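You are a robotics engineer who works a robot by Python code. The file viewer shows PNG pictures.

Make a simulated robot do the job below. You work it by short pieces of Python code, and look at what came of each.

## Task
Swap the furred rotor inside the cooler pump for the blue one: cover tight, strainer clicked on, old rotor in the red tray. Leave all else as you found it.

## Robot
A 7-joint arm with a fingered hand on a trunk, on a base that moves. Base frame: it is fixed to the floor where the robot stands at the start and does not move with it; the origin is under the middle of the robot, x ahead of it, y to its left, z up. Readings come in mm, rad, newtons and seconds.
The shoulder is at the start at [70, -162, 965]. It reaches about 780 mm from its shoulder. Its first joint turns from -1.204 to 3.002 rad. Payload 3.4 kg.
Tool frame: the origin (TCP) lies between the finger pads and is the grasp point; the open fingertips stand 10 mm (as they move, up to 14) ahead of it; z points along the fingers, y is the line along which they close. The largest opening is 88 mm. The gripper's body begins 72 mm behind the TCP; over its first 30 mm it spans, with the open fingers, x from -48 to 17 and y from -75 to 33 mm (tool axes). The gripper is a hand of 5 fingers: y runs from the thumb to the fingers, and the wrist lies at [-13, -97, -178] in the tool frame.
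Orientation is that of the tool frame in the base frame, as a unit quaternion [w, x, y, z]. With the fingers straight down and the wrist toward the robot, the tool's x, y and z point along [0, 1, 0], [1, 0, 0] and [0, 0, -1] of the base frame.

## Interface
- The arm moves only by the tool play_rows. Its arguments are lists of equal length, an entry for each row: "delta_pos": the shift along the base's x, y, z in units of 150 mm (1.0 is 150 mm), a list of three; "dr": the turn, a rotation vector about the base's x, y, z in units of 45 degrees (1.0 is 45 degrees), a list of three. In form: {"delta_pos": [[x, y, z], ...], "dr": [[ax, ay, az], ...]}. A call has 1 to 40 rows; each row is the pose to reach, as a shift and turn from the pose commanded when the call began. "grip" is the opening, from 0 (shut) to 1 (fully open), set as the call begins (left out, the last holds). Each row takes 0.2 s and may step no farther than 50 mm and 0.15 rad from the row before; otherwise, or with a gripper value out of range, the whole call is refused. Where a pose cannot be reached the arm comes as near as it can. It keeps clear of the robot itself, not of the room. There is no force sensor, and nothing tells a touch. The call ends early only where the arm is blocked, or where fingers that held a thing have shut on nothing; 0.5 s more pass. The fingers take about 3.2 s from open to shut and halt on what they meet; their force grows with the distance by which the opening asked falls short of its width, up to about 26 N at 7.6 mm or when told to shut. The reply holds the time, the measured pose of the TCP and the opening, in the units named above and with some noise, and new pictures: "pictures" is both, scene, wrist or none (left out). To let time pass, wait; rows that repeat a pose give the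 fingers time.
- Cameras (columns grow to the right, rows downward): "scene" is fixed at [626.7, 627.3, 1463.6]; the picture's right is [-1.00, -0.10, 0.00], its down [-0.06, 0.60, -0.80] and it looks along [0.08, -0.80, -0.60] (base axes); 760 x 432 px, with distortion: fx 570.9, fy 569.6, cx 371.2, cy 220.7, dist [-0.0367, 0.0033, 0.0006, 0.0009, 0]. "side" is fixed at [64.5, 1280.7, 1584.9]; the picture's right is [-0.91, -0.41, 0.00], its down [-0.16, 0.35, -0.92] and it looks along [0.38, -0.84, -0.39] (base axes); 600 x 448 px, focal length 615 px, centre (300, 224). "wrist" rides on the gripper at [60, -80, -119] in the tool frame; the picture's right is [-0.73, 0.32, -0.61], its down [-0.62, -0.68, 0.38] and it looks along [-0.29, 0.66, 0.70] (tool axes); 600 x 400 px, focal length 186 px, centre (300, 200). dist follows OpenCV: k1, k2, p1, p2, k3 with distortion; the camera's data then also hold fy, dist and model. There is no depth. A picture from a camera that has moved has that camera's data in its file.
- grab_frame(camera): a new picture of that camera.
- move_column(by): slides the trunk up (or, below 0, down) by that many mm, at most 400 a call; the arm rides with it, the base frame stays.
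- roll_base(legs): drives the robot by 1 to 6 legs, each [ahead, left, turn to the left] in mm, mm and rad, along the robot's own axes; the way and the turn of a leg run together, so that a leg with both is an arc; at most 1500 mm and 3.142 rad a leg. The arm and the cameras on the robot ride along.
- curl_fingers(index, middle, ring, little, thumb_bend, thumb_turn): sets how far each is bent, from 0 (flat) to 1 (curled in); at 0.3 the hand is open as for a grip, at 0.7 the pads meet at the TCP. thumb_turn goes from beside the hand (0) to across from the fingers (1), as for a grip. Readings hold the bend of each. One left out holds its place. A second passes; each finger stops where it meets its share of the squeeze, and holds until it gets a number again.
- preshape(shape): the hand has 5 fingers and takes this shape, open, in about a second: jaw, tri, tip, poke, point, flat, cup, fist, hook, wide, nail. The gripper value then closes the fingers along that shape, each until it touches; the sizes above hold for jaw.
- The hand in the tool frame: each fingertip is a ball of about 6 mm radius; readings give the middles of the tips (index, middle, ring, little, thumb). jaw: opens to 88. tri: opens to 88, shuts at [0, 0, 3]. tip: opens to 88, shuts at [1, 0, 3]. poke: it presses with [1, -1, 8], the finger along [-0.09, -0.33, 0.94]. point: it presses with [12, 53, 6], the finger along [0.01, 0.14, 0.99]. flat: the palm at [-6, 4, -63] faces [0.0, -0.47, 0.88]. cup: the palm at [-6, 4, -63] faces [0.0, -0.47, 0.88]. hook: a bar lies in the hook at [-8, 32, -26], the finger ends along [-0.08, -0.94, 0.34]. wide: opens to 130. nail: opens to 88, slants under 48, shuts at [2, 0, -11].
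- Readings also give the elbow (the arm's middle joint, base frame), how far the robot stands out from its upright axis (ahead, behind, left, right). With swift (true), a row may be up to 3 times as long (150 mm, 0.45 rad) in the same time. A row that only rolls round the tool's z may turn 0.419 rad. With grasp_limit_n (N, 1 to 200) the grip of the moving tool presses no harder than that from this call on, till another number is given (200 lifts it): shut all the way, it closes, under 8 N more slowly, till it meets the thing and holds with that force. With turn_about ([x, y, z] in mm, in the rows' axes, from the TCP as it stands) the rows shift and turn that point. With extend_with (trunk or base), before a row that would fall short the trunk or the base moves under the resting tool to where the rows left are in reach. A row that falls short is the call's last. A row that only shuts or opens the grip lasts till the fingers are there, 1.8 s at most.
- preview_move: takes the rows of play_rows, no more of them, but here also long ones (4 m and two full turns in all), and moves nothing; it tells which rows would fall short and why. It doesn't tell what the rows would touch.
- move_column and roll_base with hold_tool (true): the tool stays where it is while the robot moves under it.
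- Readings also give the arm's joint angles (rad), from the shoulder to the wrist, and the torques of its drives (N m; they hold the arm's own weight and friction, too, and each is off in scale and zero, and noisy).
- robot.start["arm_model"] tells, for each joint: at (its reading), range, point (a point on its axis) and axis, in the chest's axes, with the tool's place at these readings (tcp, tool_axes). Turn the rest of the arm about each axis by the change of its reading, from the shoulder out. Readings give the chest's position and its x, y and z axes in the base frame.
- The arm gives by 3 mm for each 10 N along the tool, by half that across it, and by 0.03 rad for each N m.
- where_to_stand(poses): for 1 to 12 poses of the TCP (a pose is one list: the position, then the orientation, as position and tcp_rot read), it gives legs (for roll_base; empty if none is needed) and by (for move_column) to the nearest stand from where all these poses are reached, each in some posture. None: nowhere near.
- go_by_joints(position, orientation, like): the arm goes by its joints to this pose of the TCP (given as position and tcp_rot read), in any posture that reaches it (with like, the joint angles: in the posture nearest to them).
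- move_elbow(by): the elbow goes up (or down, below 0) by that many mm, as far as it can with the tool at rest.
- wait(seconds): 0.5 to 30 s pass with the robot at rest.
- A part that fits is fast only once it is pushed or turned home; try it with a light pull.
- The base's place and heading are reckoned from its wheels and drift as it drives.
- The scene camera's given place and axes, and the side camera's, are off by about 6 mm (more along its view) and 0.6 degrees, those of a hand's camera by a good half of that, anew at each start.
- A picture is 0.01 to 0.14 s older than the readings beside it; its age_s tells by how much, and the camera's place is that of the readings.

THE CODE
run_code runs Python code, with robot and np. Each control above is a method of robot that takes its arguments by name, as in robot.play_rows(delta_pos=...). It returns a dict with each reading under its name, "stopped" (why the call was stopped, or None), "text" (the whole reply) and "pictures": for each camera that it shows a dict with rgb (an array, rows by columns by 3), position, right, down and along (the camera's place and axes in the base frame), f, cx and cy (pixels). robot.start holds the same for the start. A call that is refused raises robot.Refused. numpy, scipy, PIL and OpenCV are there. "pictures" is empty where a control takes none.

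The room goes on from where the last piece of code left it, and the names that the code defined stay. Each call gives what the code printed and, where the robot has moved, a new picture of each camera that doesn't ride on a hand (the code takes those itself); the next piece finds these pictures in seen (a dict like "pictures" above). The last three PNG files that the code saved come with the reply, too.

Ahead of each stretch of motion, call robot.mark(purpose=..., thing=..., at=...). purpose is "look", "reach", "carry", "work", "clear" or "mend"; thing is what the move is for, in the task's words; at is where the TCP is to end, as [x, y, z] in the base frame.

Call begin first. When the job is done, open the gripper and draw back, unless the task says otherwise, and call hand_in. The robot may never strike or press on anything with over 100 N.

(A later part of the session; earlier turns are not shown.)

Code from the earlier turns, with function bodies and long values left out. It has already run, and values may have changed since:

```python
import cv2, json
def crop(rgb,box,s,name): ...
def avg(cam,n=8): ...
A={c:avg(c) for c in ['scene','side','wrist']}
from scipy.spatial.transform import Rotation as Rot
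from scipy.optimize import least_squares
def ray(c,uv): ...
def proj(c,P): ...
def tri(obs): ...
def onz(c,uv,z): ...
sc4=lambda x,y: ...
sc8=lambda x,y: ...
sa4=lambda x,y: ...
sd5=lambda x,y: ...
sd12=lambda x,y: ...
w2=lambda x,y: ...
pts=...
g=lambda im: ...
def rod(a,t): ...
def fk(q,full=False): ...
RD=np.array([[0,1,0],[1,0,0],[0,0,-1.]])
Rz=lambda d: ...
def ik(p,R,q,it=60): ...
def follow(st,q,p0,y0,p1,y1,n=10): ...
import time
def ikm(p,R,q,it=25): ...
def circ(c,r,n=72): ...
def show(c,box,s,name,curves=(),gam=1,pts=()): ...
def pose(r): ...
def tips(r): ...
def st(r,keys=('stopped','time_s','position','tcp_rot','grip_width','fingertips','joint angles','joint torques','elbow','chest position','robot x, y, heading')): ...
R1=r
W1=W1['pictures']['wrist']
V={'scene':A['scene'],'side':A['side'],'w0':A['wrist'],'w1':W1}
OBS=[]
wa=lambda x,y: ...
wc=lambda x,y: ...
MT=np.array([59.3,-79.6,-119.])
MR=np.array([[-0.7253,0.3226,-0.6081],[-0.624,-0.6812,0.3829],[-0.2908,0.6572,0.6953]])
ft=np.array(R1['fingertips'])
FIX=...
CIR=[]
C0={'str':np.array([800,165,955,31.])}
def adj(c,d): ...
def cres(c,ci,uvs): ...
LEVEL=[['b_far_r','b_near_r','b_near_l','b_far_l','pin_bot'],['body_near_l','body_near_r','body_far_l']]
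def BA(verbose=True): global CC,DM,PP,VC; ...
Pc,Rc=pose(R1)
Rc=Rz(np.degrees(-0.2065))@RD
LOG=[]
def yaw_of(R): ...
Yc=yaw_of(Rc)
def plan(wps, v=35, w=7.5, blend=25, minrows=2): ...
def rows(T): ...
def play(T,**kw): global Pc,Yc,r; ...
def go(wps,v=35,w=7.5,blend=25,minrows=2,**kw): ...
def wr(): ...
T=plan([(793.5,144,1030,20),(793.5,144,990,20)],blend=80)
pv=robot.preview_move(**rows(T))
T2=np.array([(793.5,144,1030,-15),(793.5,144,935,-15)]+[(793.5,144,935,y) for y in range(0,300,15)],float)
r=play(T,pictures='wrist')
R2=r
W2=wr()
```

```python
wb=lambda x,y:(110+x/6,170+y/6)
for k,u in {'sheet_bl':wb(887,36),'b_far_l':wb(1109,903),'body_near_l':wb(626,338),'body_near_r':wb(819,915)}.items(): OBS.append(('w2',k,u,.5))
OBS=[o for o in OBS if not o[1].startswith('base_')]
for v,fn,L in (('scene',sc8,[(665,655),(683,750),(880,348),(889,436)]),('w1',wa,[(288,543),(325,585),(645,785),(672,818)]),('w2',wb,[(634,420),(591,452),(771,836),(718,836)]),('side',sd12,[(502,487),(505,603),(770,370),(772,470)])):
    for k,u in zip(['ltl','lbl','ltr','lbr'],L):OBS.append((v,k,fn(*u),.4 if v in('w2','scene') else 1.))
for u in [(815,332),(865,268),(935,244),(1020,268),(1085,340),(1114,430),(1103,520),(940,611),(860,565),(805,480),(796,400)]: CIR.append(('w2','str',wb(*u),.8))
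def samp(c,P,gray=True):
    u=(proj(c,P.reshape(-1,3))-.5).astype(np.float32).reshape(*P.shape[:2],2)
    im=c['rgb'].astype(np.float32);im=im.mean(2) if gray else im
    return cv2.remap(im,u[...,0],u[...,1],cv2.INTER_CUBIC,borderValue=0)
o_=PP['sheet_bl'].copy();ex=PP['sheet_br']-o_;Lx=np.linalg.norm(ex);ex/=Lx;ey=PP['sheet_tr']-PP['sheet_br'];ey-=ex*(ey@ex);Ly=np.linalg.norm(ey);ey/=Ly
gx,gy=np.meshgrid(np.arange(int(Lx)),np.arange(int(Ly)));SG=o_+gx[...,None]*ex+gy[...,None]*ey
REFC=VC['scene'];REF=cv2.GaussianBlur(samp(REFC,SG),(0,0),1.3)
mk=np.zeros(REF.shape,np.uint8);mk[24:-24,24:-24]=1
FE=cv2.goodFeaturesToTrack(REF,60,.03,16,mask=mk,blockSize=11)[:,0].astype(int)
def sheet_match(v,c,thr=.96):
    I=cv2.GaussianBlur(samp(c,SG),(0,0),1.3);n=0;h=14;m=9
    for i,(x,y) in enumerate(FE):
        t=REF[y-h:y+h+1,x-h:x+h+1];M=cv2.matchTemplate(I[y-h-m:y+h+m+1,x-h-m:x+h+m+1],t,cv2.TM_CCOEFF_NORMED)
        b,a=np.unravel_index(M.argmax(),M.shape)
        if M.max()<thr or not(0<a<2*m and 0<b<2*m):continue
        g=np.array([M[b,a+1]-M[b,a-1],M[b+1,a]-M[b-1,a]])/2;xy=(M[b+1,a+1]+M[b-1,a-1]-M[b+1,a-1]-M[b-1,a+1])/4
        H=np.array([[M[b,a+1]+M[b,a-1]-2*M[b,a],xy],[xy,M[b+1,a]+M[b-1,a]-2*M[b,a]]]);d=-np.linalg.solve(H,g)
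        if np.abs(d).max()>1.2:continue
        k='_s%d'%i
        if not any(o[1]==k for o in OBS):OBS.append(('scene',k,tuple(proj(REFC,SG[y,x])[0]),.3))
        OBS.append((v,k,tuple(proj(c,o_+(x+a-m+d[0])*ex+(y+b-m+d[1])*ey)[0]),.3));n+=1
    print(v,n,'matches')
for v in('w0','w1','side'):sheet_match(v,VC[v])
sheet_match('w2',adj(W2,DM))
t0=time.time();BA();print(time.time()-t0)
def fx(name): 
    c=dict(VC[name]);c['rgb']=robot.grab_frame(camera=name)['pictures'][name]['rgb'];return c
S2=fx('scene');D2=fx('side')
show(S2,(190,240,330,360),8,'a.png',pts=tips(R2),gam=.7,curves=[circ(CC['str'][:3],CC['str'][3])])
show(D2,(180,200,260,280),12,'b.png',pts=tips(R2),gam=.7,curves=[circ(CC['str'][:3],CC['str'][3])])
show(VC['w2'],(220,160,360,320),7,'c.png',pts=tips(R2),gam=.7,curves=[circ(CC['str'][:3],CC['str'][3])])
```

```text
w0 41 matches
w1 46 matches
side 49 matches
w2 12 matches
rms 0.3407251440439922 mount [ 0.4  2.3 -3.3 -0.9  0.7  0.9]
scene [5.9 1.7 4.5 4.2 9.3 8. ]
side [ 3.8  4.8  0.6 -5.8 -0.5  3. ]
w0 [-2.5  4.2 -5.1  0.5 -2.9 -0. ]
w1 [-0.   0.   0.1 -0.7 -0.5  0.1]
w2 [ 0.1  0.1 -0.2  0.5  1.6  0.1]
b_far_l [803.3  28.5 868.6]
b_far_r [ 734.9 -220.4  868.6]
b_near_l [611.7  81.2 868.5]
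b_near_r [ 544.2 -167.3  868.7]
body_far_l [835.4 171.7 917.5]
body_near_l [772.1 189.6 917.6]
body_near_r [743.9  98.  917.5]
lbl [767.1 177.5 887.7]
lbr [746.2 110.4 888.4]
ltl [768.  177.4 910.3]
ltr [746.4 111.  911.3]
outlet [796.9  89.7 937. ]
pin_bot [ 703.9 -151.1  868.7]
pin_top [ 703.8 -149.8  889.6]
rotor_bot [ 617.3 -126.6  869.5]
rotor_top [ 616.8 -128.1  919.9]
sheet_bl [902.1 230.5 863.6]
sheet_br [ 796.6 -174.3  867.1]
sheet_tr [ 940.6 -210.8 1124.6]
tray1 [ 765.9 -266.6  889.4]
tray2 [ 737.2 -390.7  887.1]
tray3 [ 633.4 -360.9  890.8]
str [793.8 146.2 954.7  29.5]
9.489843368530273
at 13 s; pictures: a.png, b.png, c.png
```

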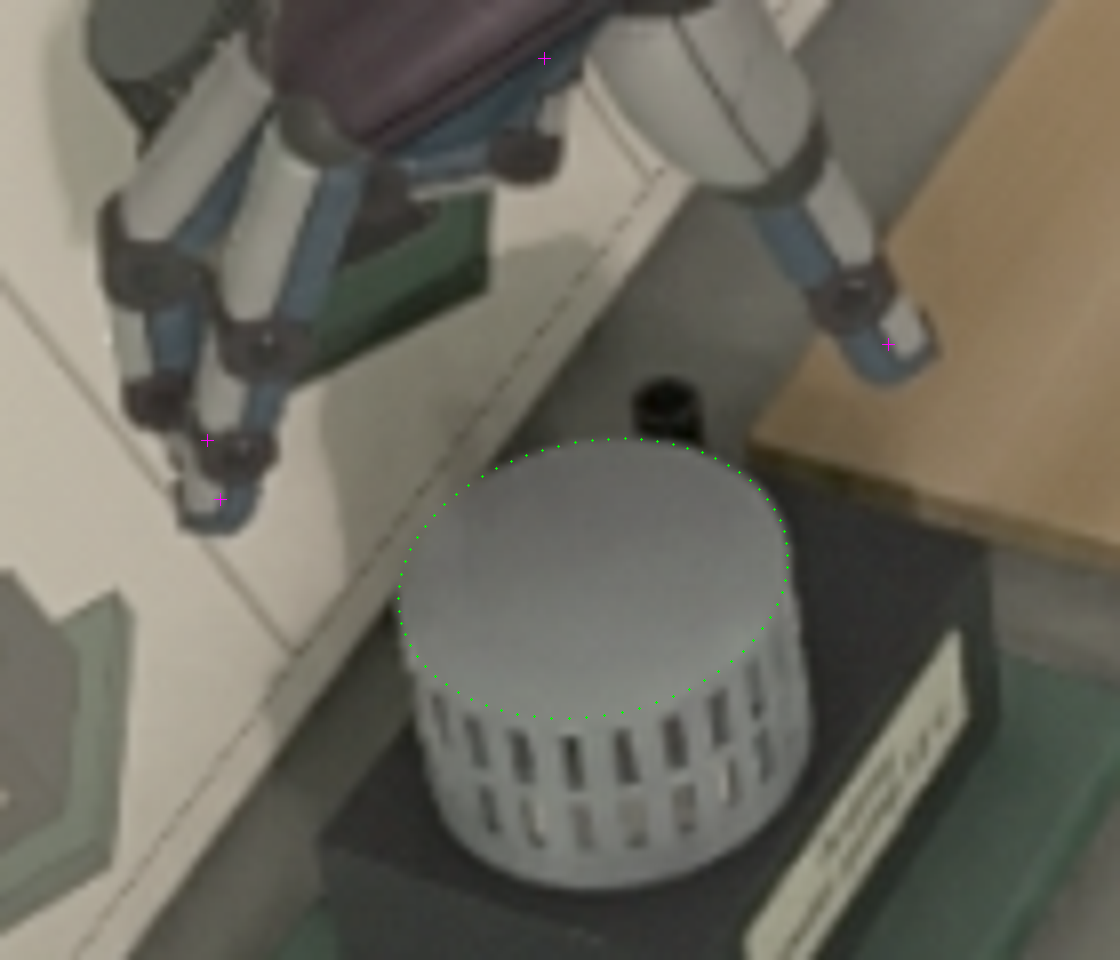

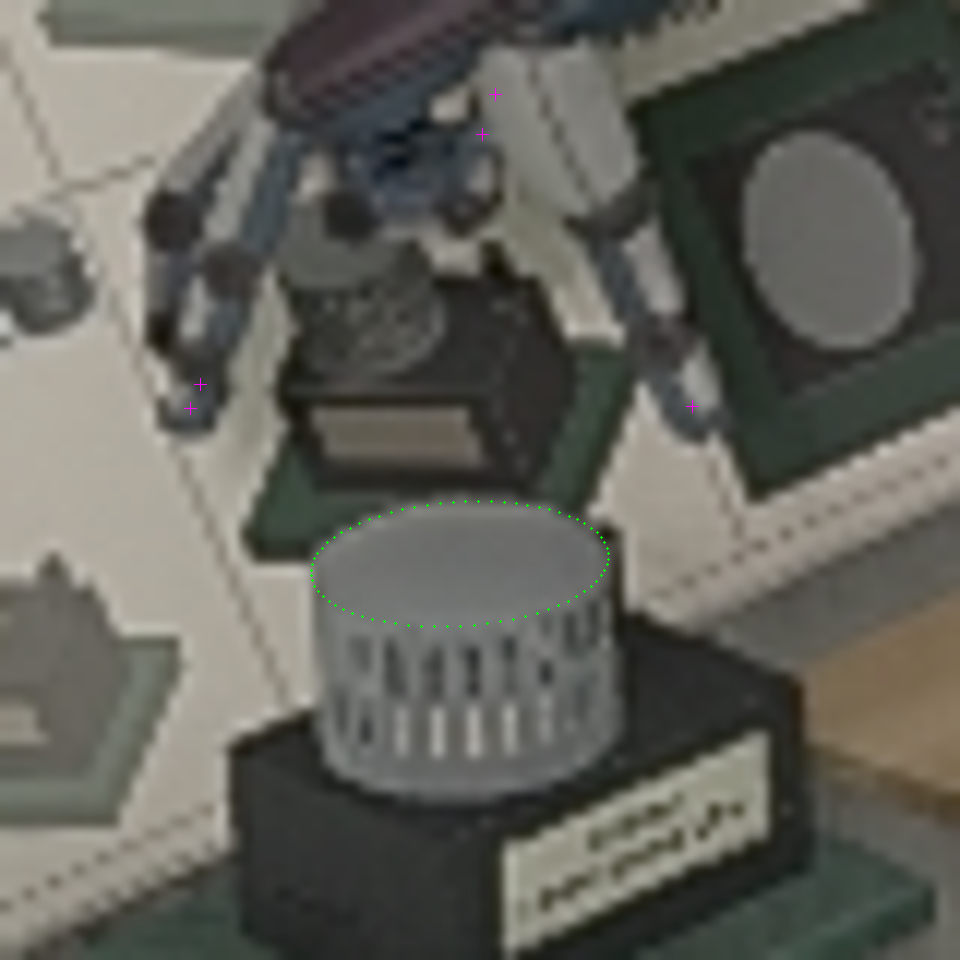

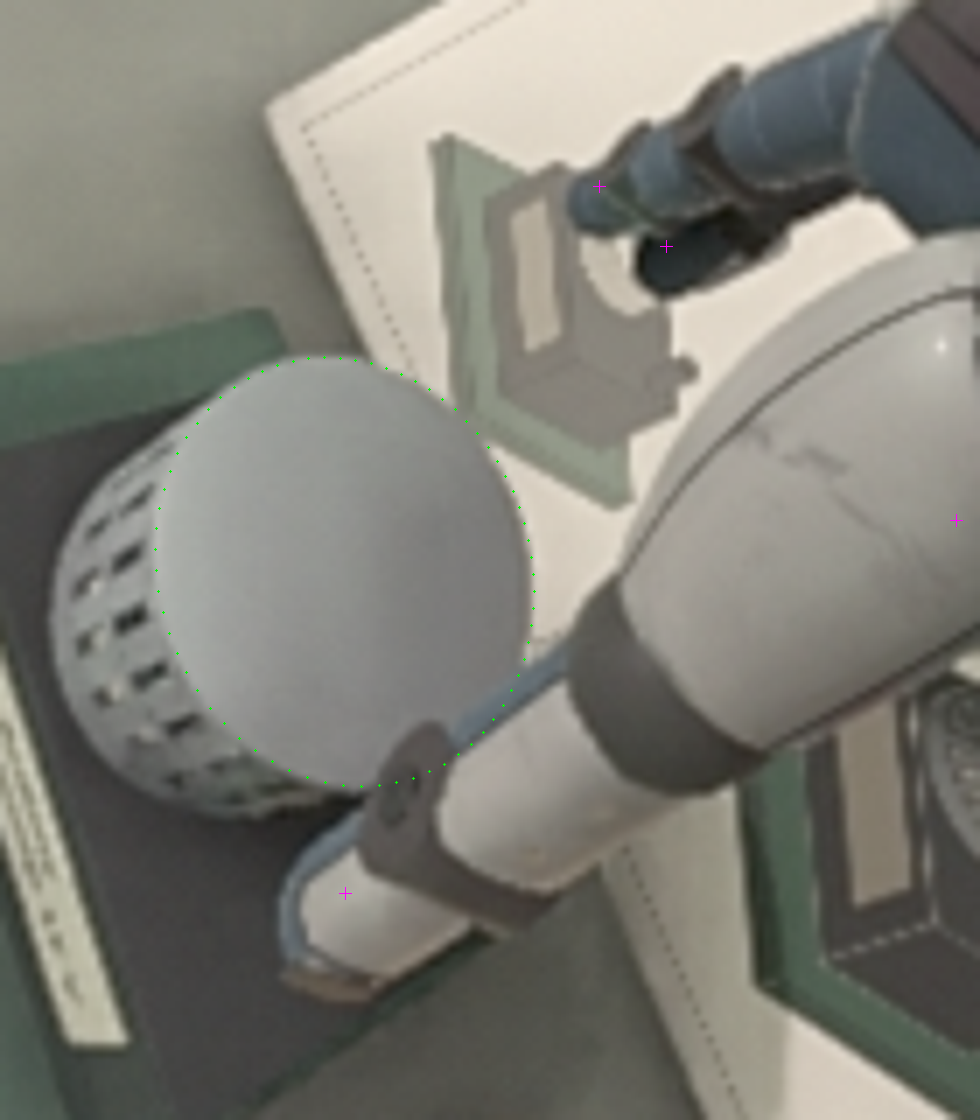

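```python
def tcp_cam(c):
    M=np.array([c['right'],c['down'],c['along']]);R=Rot.from_matrix(M.T@MR).as_matrix();return c['position']-R@MT,R
def rep(c):
    p,R=tcp_cam(c);print('  cam tcp',p.round(2),'err',(p-Pc).round(2),'rot mrad',(1000*Rot.from_matrix(R@(Rz(Yc)@RD).T).as_rotvec()).round(1))
rep(W2);rep(R2['pictures']['wrist'])
Pc=(tcp_cam(W2)[0]*2+pose(R2)[0])/3
r=go([(793.8,146.2,943,20)],v=20,grip=0.88,pictures='wrist');W3=wr();rep(W3);R3=r
show(adj(W3,DM),(180,130,380,330),6,'a.png',pts=tips(r),gam=.7,curves=[circ(CC['str'][:3],CC['str'][3])])
def hold(n=1,**kw): return play([np.r_[Pc,Yc]]*n,**kw)
r=hold(grip=0,pictures='wrist');W4=wr();rep(W4);R4=r
show(adj(W4,DM),(180,130,380,330),6,'b.png',pts=tips(r),gam=.7,curves=[circ(CC['str'][:3],CC['str'][3])])
show(fx('scene'),(190,260,330,380),8,'c.png',pts=tips(r),gam=.7,curves=[circ(CC['str'][:3],CC['str'][3])])
```

```text
cam tcp [794.6  144.71 989.6 ] err [ 1.1   0.71 -0.4 ] rot mrad [ 1.  -2.4 -2.2]
  cam tcp [794.6  144.71 989.6 ] err [ 1.1   0.71 -0.4 ] rot mrad [ 1.  -2.4 -2.2]
stopped: None; time_s: 14.2; position: [792.9, 146.9, 941.5]; tcp_rot: [0.002, 0.574, 0.819, 0.001]; grip_width: 76.2; fingertips: [[7.5, 43.7, 2.8], [-6.8, 45.4, 3.1], [-21.1, -6.4, -47.1], [-30.7, -7.3, -51.8], [0.2, -44.5, 2.2]]; joint angles: [1.302, 0.654, -2.166, 2.108, 0.176, -0.929, 1.552]; joint torques: [9.61, 0.21, 3.34, 1.83, -0.46, 0.07, 0.09]; elbow: [666.5, -113.6, 1258.9]; chest position: [423.2, 271.7, 1342.9]; robot x, y, heading: [422.6, 270.9, -0.209]
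  err [-0.9  0.7 -1.5] rot err mrad [-1. -4. -1.] rows 5
  cam tcp [793.91 145.7  942.23] err [ 0.11 -0.5  -0.77] rot mrad [-1.9 -2.9 -4. ]
stopped: None; time_s: 16.1; position: [792.6, 146.8, 941.9]; tcp_rot: [0.002, 0.575, 0.818, 0.001]; grip_width: 45.8; fingertips: [[8.6, 31.1, 4.3], [-7.9, 30.4, 2.6], [-20.9, -6.7, -50.6], [-30.4, -7.0, -55.6], [0.5, -33.9, 3.1]]; joint angles: [1.302, 0.656, -2.166, 2.11, 0.178, -0.929, 1.552]; joint torques: [10.52, -0.28, 3.87, 1.29, -0.5, 0.01, 0.09]; elbow: [666.5, -113.6, 1258.9]; chest position: [423.0, 271.7, 1342.9]; robot x, y, heading: [422.6, 270.9, -0.209]
  err [-1.2  0.6 -1.1] rot err mrad [-1. -4. -4.] rows 1
  cam tcp [793.62 145.62 942.57] err [-0.18 -0.58 -0.43] rot mrad [-2.1 -2.2 -4.6]
at 16 s; pictures: scene, side, a.png, b.png, c.png
```

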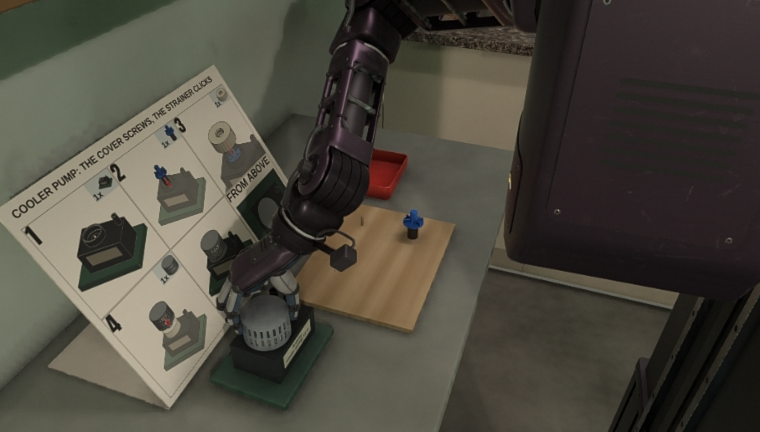

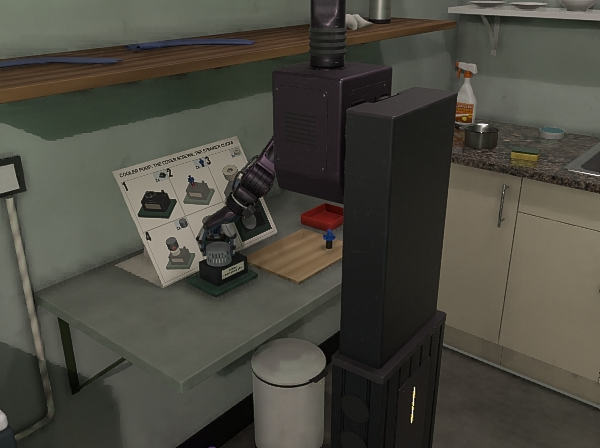

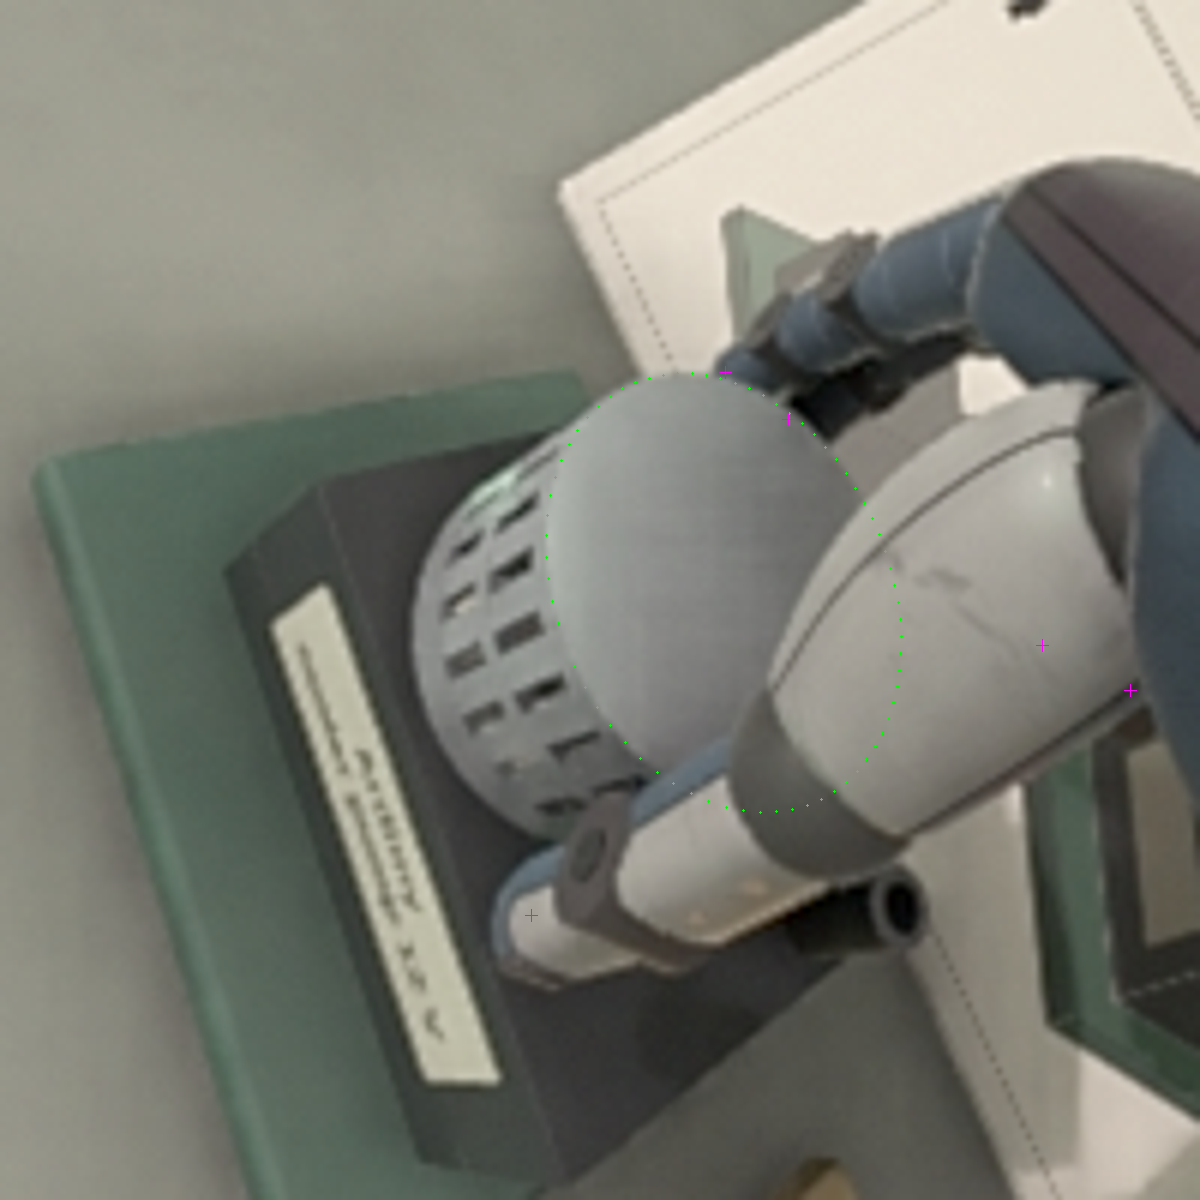

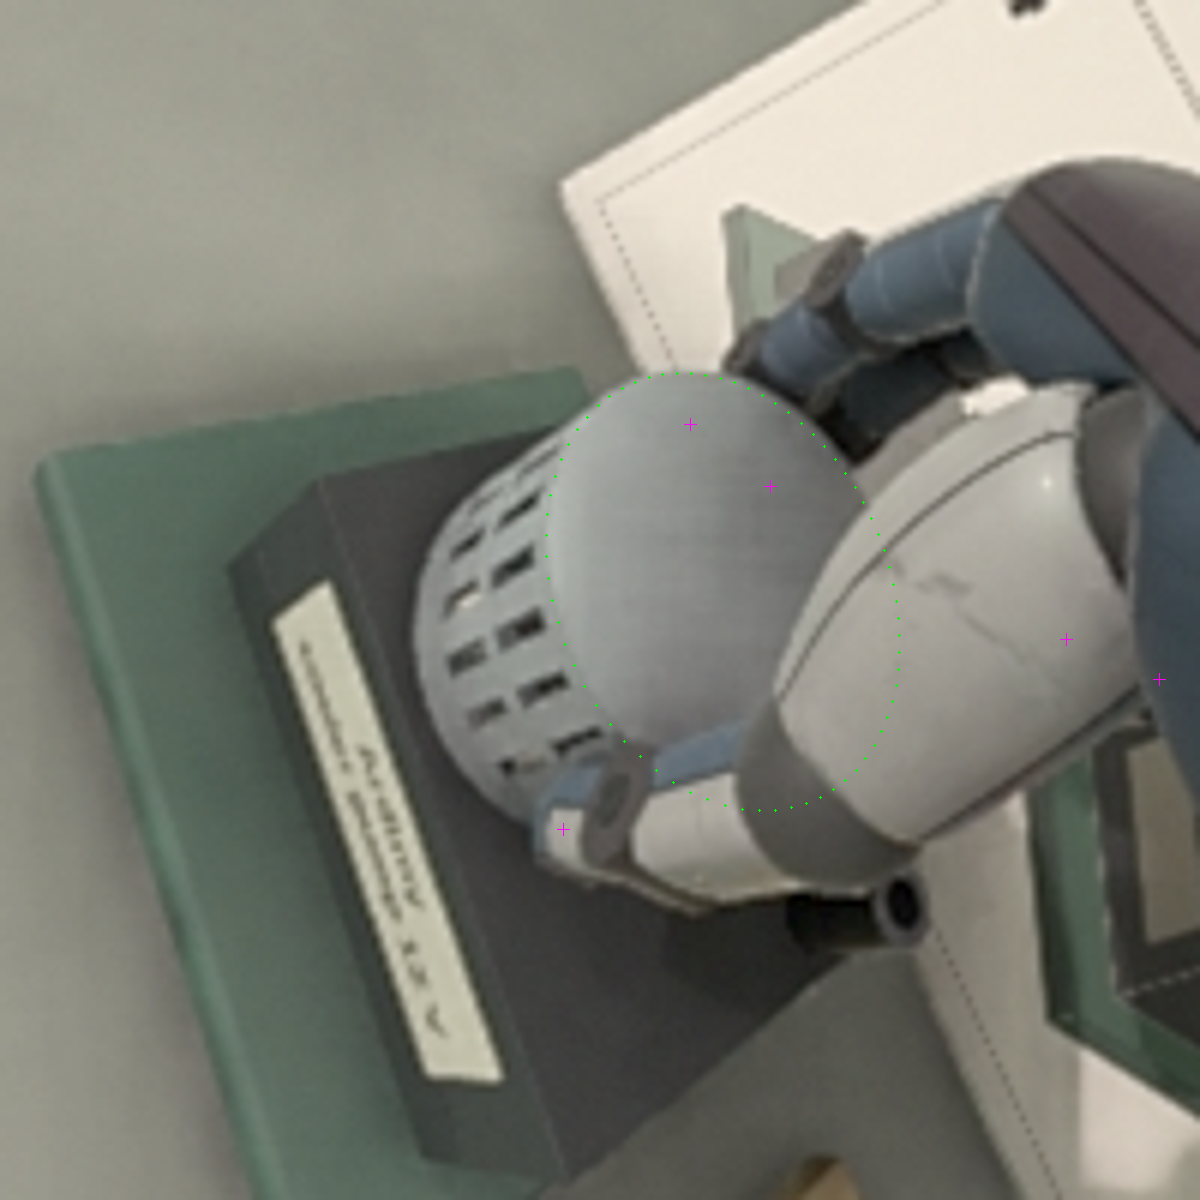

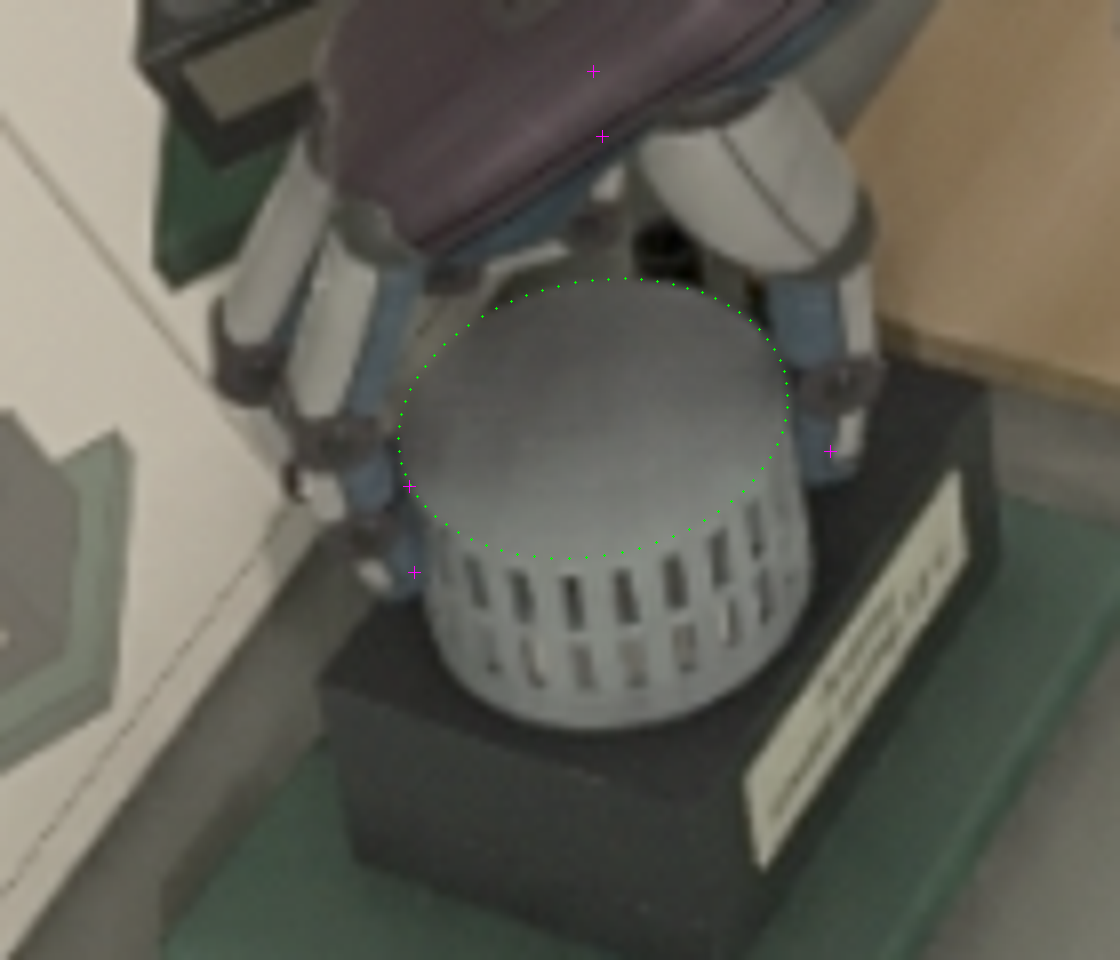

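```python
robot.mark(purpose='work',thing='strainer',at=[793.6,146,990])
r=play([(793.6,146.1,943+d,20) for d in (2,5,8,12,17,25,35,43,47)],pictures='wrist');W5=wr();rep(W5);R5=r
dz=np.array([0,0,47])
show(adj(W5,DM),(160,130,380,350),6,'a.png',pts=tips(r),gam=.7,curves=[circ(CC['str'][:3]+dz,CC['str'][3])])
S5=fx('scene');D5=fx('side')
show(S5,(190,240,340,410),7,'b.png',pts=[PP[k] for k in ('ltl','ltr','outlet')],gam=.7,curves=[circ(CC['str'][:3]+dz,CC['str'][3])])
show(D5,(180,210,260,300),12,'c.png',gam=.7,curves=[circ(CC['str'][:3]+dz,CC['str'][3])])
```

```text
stopped: None; time_s: 18.3; position: [793.7, 144.1, 988.0]; tcp_rot: [0.0, 0.575, 0.818, 0.0]; grip_width: 45.2; fingertips: [[8.6, 31.1, 4.3], [-7.9, 30.4, 2.6], [-20.4, -3.7, -55.0], [-31.1, -5.2, -59.4], [0.5, -33.9, 3.1]]; joint angles: [1.431, 0.691, -2.159, 2.232, 0.302, -0.972, 1.518]; joint torques: [10.29, -0.5, 3.49, 1.56, -0.31, 0.11, 0.06]; elbow: [666.7, -125.7, 1293.3]; chest position: [423.2, 271.8, 1342.5]; robot x, y, heading: [422.6, 270.9, -0.209]
  err [ 0.1 -2.  -2. ] rot err mrad [ 0.  0. -4.] rows 9
  cam tcp [794.48 145.43 990.08] err [ 0.88 -0.67  0.08] rot mrad [-0.   0.2 -2.8]
at 18 s; pictures: scene, side, a.png, b.png, c.png
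```

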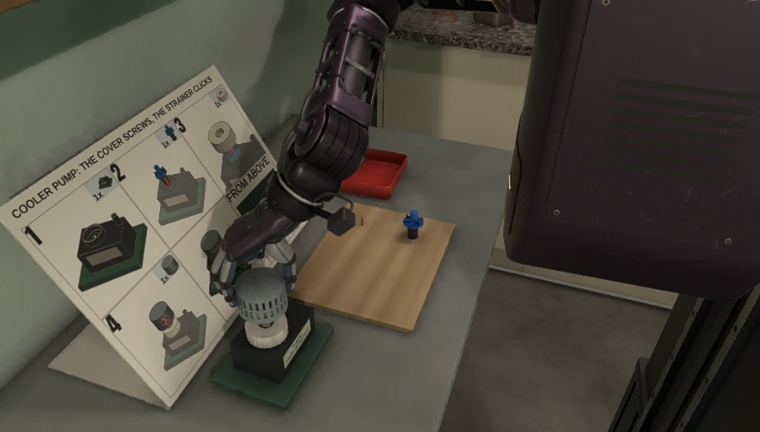

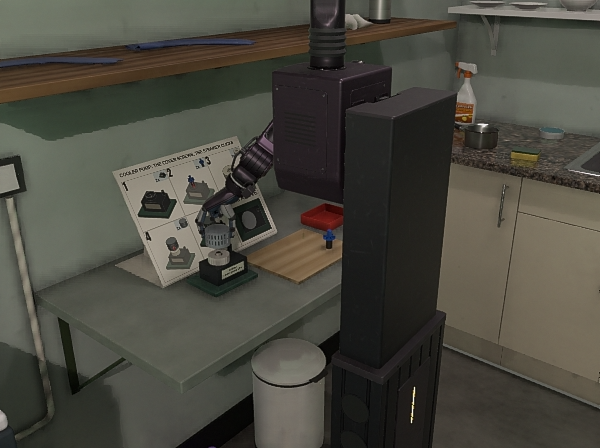

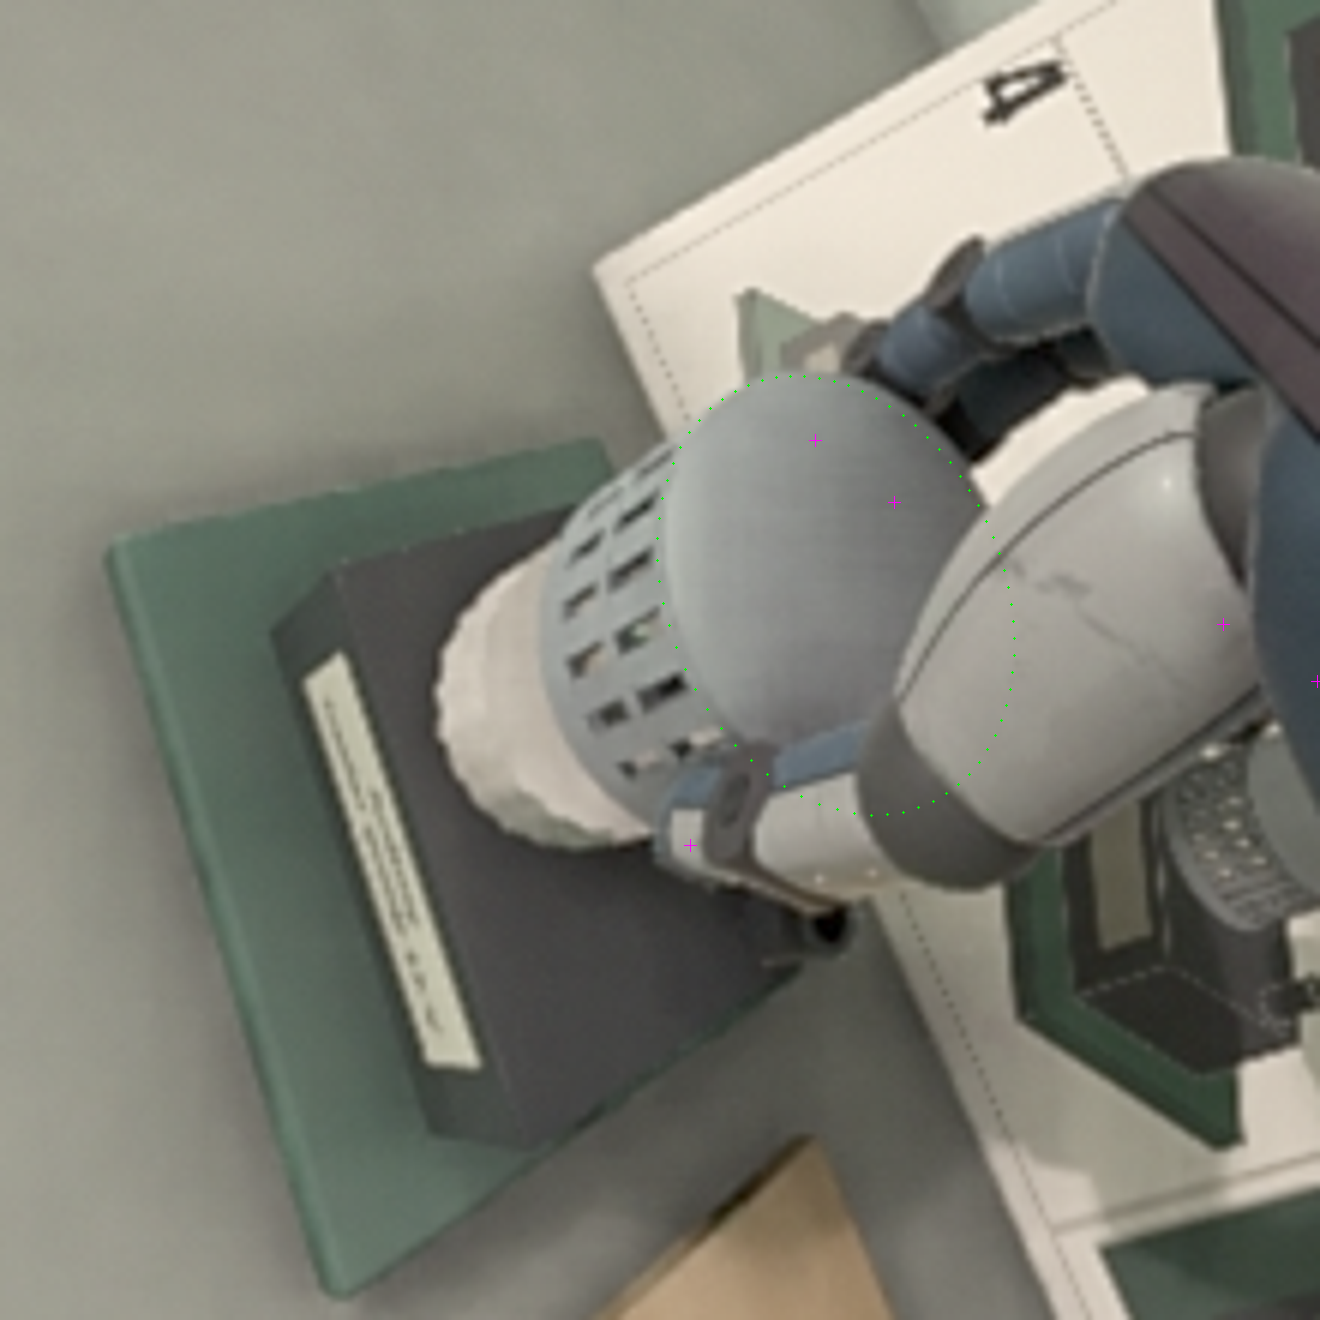

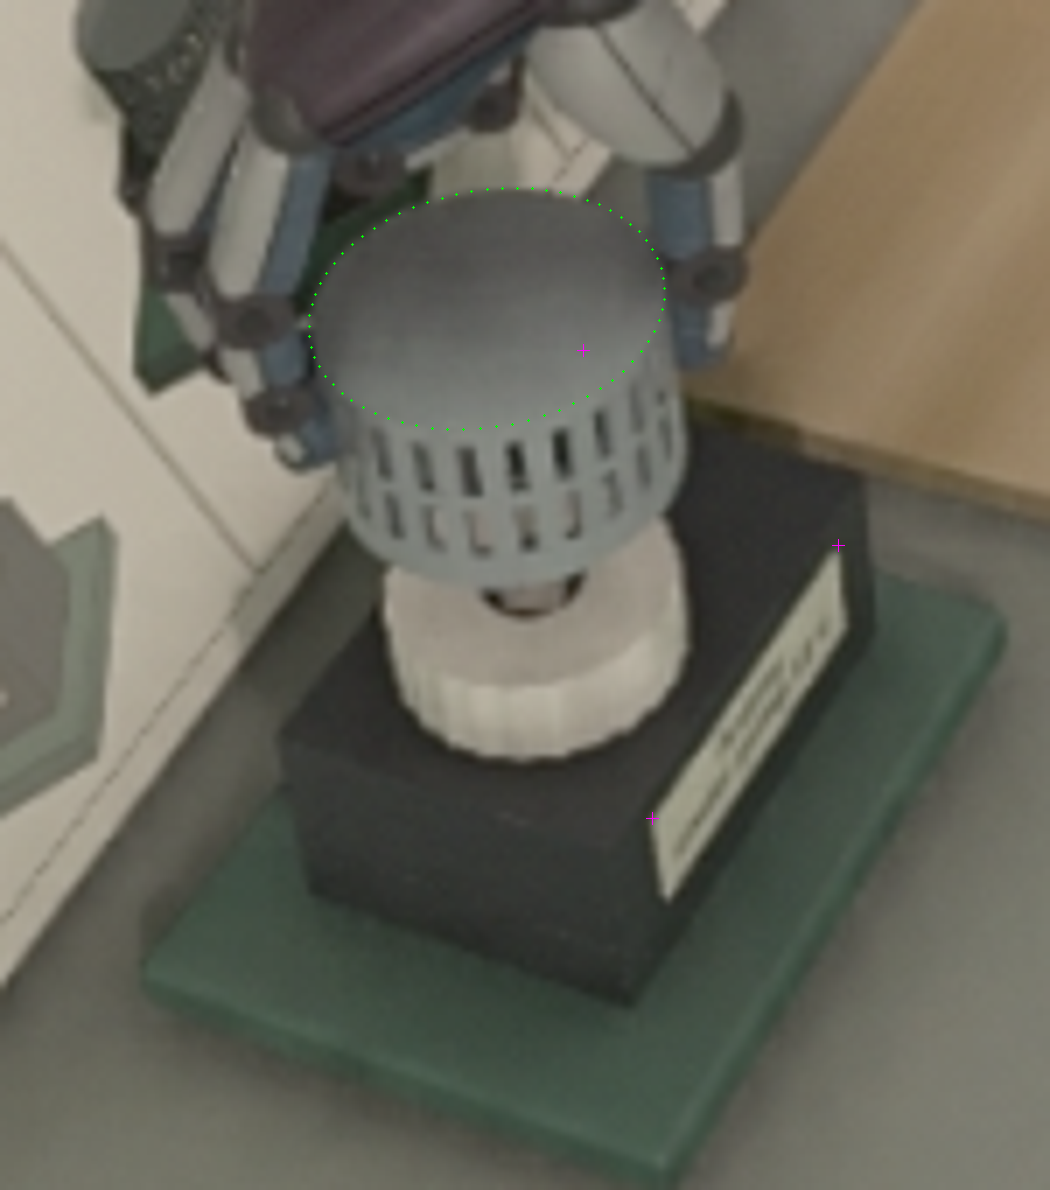

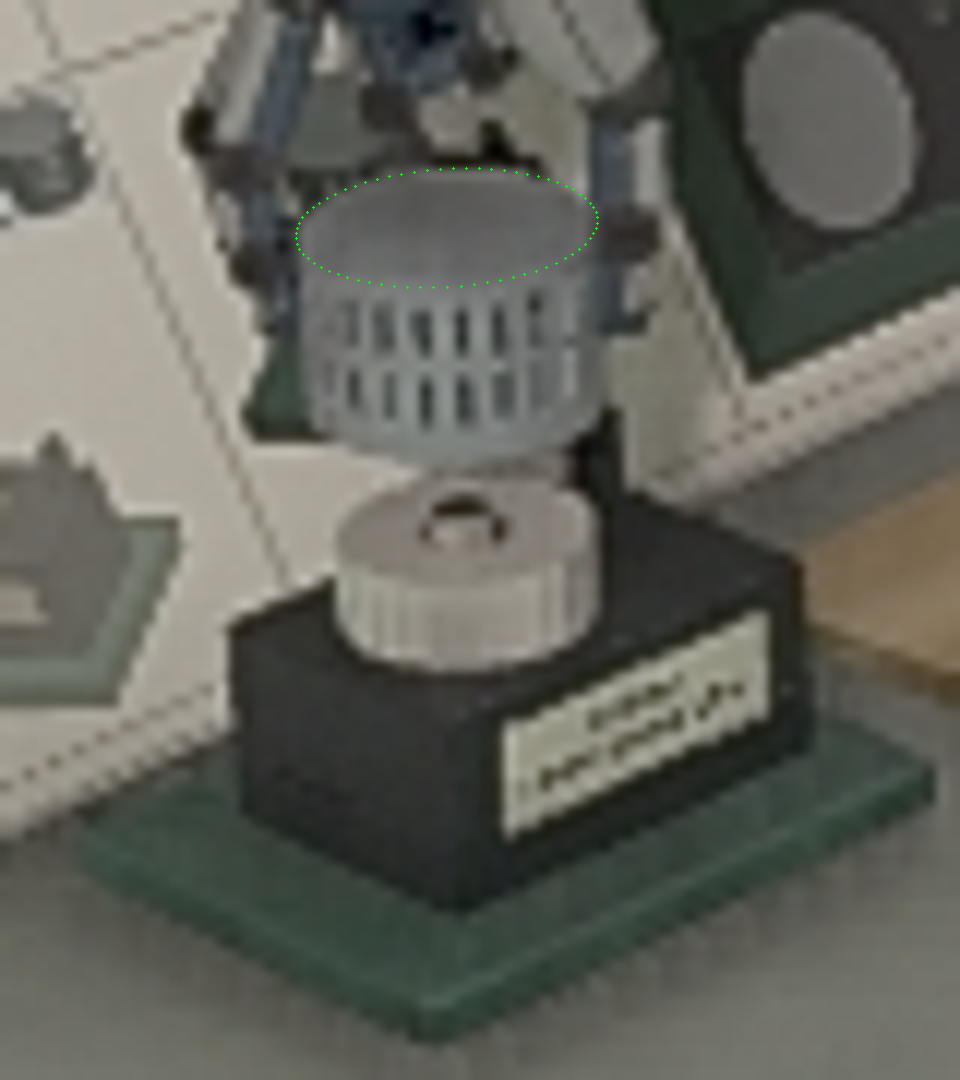

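```python
w3=lambda x,y:(180+x/6,130+y/6);w5=lambda x,y:(160+x/6,130+y/6);s5=lambda x,y:(190+x/7,240+y/7)
V['w3']=W3;V['w5']=W5
for k,u in {'sheet_bl':(557,183),'ltl':(328,584),'lbl':(269,623),'ltr':(501,1082),'lbr':(424,1081),'outlet':(900,907),'body_near_l':(320,480)}.items():OBS.append(('w3',k,w3(*u),.4))
for k,u in {'sheet_bl':(591,267),'ltl':(343,650),'lbl':(302,681),'ltr':(481,1068),'lbr':(428,1066),'outlet':(827,925),'body_near_l':(335,567)}.items():OBS.append(('w5',k,w5(*u),.4))
for u in [(570,432),(620,388),(685,371),(760,390),(825,440),(862,495),(548,540),(575,665),(640,755)]:CIR.append(('w3','str',w3(*u),.8))
C0['strb']=np.array([794,146,918,29.5])
for u in [(445,520),(418,590),(414,660),(440,745),(500,815)]:CIR.append(('w3','strb',w3(*u),.8))
for u in [(725,392),(703,470),(722,555),(780,620),(860,643)]:CIR.append(('w2','strb',wb(*u),.8))
for u in [(365,545),(430,596),(520,608),(620,583),(700,520),(730,455)]:CIR.append(('scene','strb',sc8(*u),.8))
for u in [(420,590),(500,628),(600,638),(720,615),(800,560)]:CIR.append(('w1','strb',wa(*u),.8))
sheet_match('w3',adj(W3,DM));sheet_match('w5',adj(W5,DM))
FIX+=[('scene',tips(R2)[4],(190+893/8,240+347/8),1.),('scene',tips(R2)[0],(190+216/8,240+497/8),1.)]
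BA()
T=plan([(740,95,990,15),(662,20,960,10),(662,20,894,10)],v=30,blend=35)
print(robot.preview_move(**rows(T))['text'])
```

```text
w3 10 matches
w5 11 matches
rms 0.3913325051813994 mount [ 0.2  2.5 -3.5  0.2  0.5  1.8]
scene [6.2 1.9 4.6 4.3 8.9 9.3]
side [ 3.3  5.3  1.5 -5.5 -0.3  4.1]
w0 [-2.8  3.5 -4.9 -0.2 -2.6 -0.3]
w1 [ 0.  -0.1  0.  -0.8 -0.3  0.2]
w2 [ 0.2 -0.3 -0.2  0.3  2.8 -0.1]
w3 [ 0.   0.  -0.4  1.4 -0.1 -1. ]
w5 [-0.3  1.6  0.6 -0.7 -0.8  1.6]
b_far_l [803.4  28.9 869. ]
b_far_r [ 735.  -219.7  869. ]
b_near_l [611.9  81.8 868.8]
b_near_r [ 544.4 -166.5  869.1]
body_far_l [835.4 172.  918. ]
body_near_l [772.4 190.  918.2]
body_near_r [744.   98.4 918. ]
lbl [767.3 178.2 888.6]
lbr [746.4 110.9 888.9]
ltl [768.1 177.7 910.8]
ltr [746.8 111.  911.7]
outlet [796.9  90.1 937.5]
pin_bot [ 704.  -150.4  869.1]
pin_top [ 703.9 -149.1  890. ]
rotor_bot [ 617.4 -126.   869.8]
rotor_top [ 616.9 -127.4  920.1]
sheet_bl [902.  231.  864.3]
sheet_br [ 796.6 -173.7  867.6]
sheet_tr [ 940.1 -210.3 1125. ]
tray1 [ 765.9 -265.9  889.8]
tray2 [ 737.1 -389.8  887.5]
tray3 [ 633.5 -360.2  890.9]
str [793.8 146.6 955.   29.6]
strb [794.  146.5 918.3  30.2]
every row is in reach
fingertips at the last pose, as now bent (base frame): [[691.0, 33.0, 889.0], [693.0, 17.0, 890.0], [661.0, -1.0, 948.0], [662.0, -12.0, 952.0], [629.0, 14.0, 890.0]]
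at 18 s; pictures: scene, side
```

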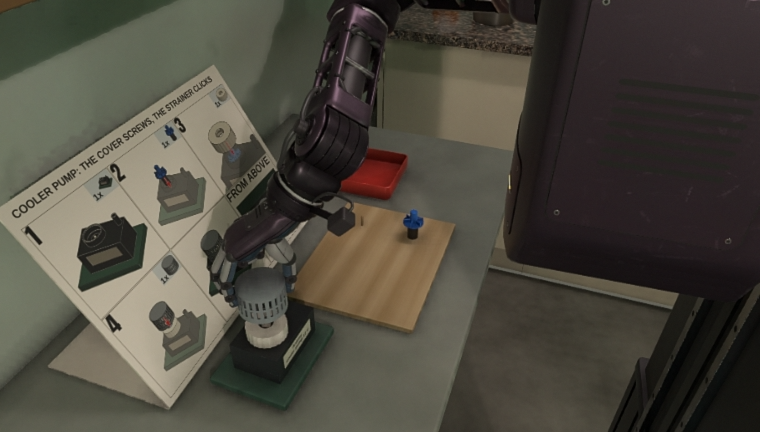

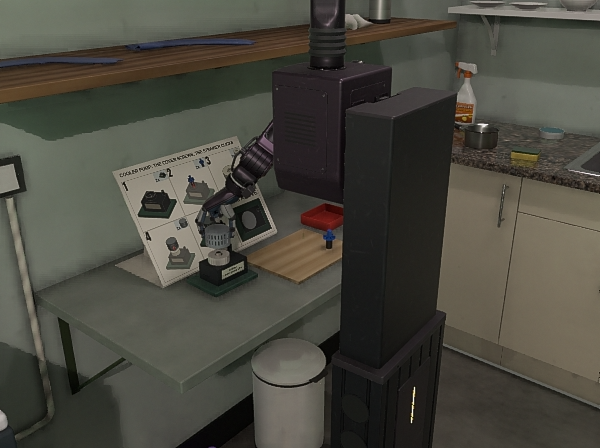

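```python
robot.mark(purpose='carry',thing='strainer',at=[662,20,893.5])
T=np.r_[plan([(740,95,990,15),(662,20,960,10),(662,20,900,10)],v=30,blend=35),[[662,20,895.5,10],[662,20,893.5,10]]]
r=play(T);W6=wr();rep(W6);R6=r
S6=fx('scene');D6=fx('side')
cv=[circ([662,20,869],30),circ([662,20,905.7],29.6)]
show(adj(W6,DM),(100,100,450,400),4,'a.png',gam=.7,curves=cv)
show(S6,(220,210,440,370),6,'b.png',gam=.7,curves=cv)
show(S6,(235,300,300,360),16,'c.png',gam=.8,curves=[circ([793.9,146.5,938],26),circ([793.9,146.5,918],26)])
```

```text
stopped: None; time_s: 21.2; position: [661.5, 19.9, 894.1]; tcp_rot: [0.001, 0.643, 0.766, 0.001]; grip_width: 45.2; fingertips: [[8.6, 31.1, 4.3], [-7.2, 30.9, 3.2], [-20.4, -3.7, -55.0], [-31.1, -5.2, -59.4], [0.5, -33.9, 3.1]]; joint angles: [0.92, 1.183, -2.131, 2.199, -0.354, -0.81, 1.662]; joint torques: [4.19, 4.21, 1.39, 2.48, -0.2, -0.1, 0.01]; elbow: [501.3, -190.8, 1247.9]; chest position: [421.2, 272.1, 1344.1]; robot x, y, heading: [422.6, 270.9, -0.209]
  err [-0.5 -0.1  0.6] rot err mrad [ 0. -3. -0.] rows 12
  cam tcp [661.36  20.47 894.85] err [-0.64  0.47  1.35] rot mrad [ 0.2 -1.7 -0.8]
at 21 s; pictures: scene, side, a.png, b.png, c.png
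```

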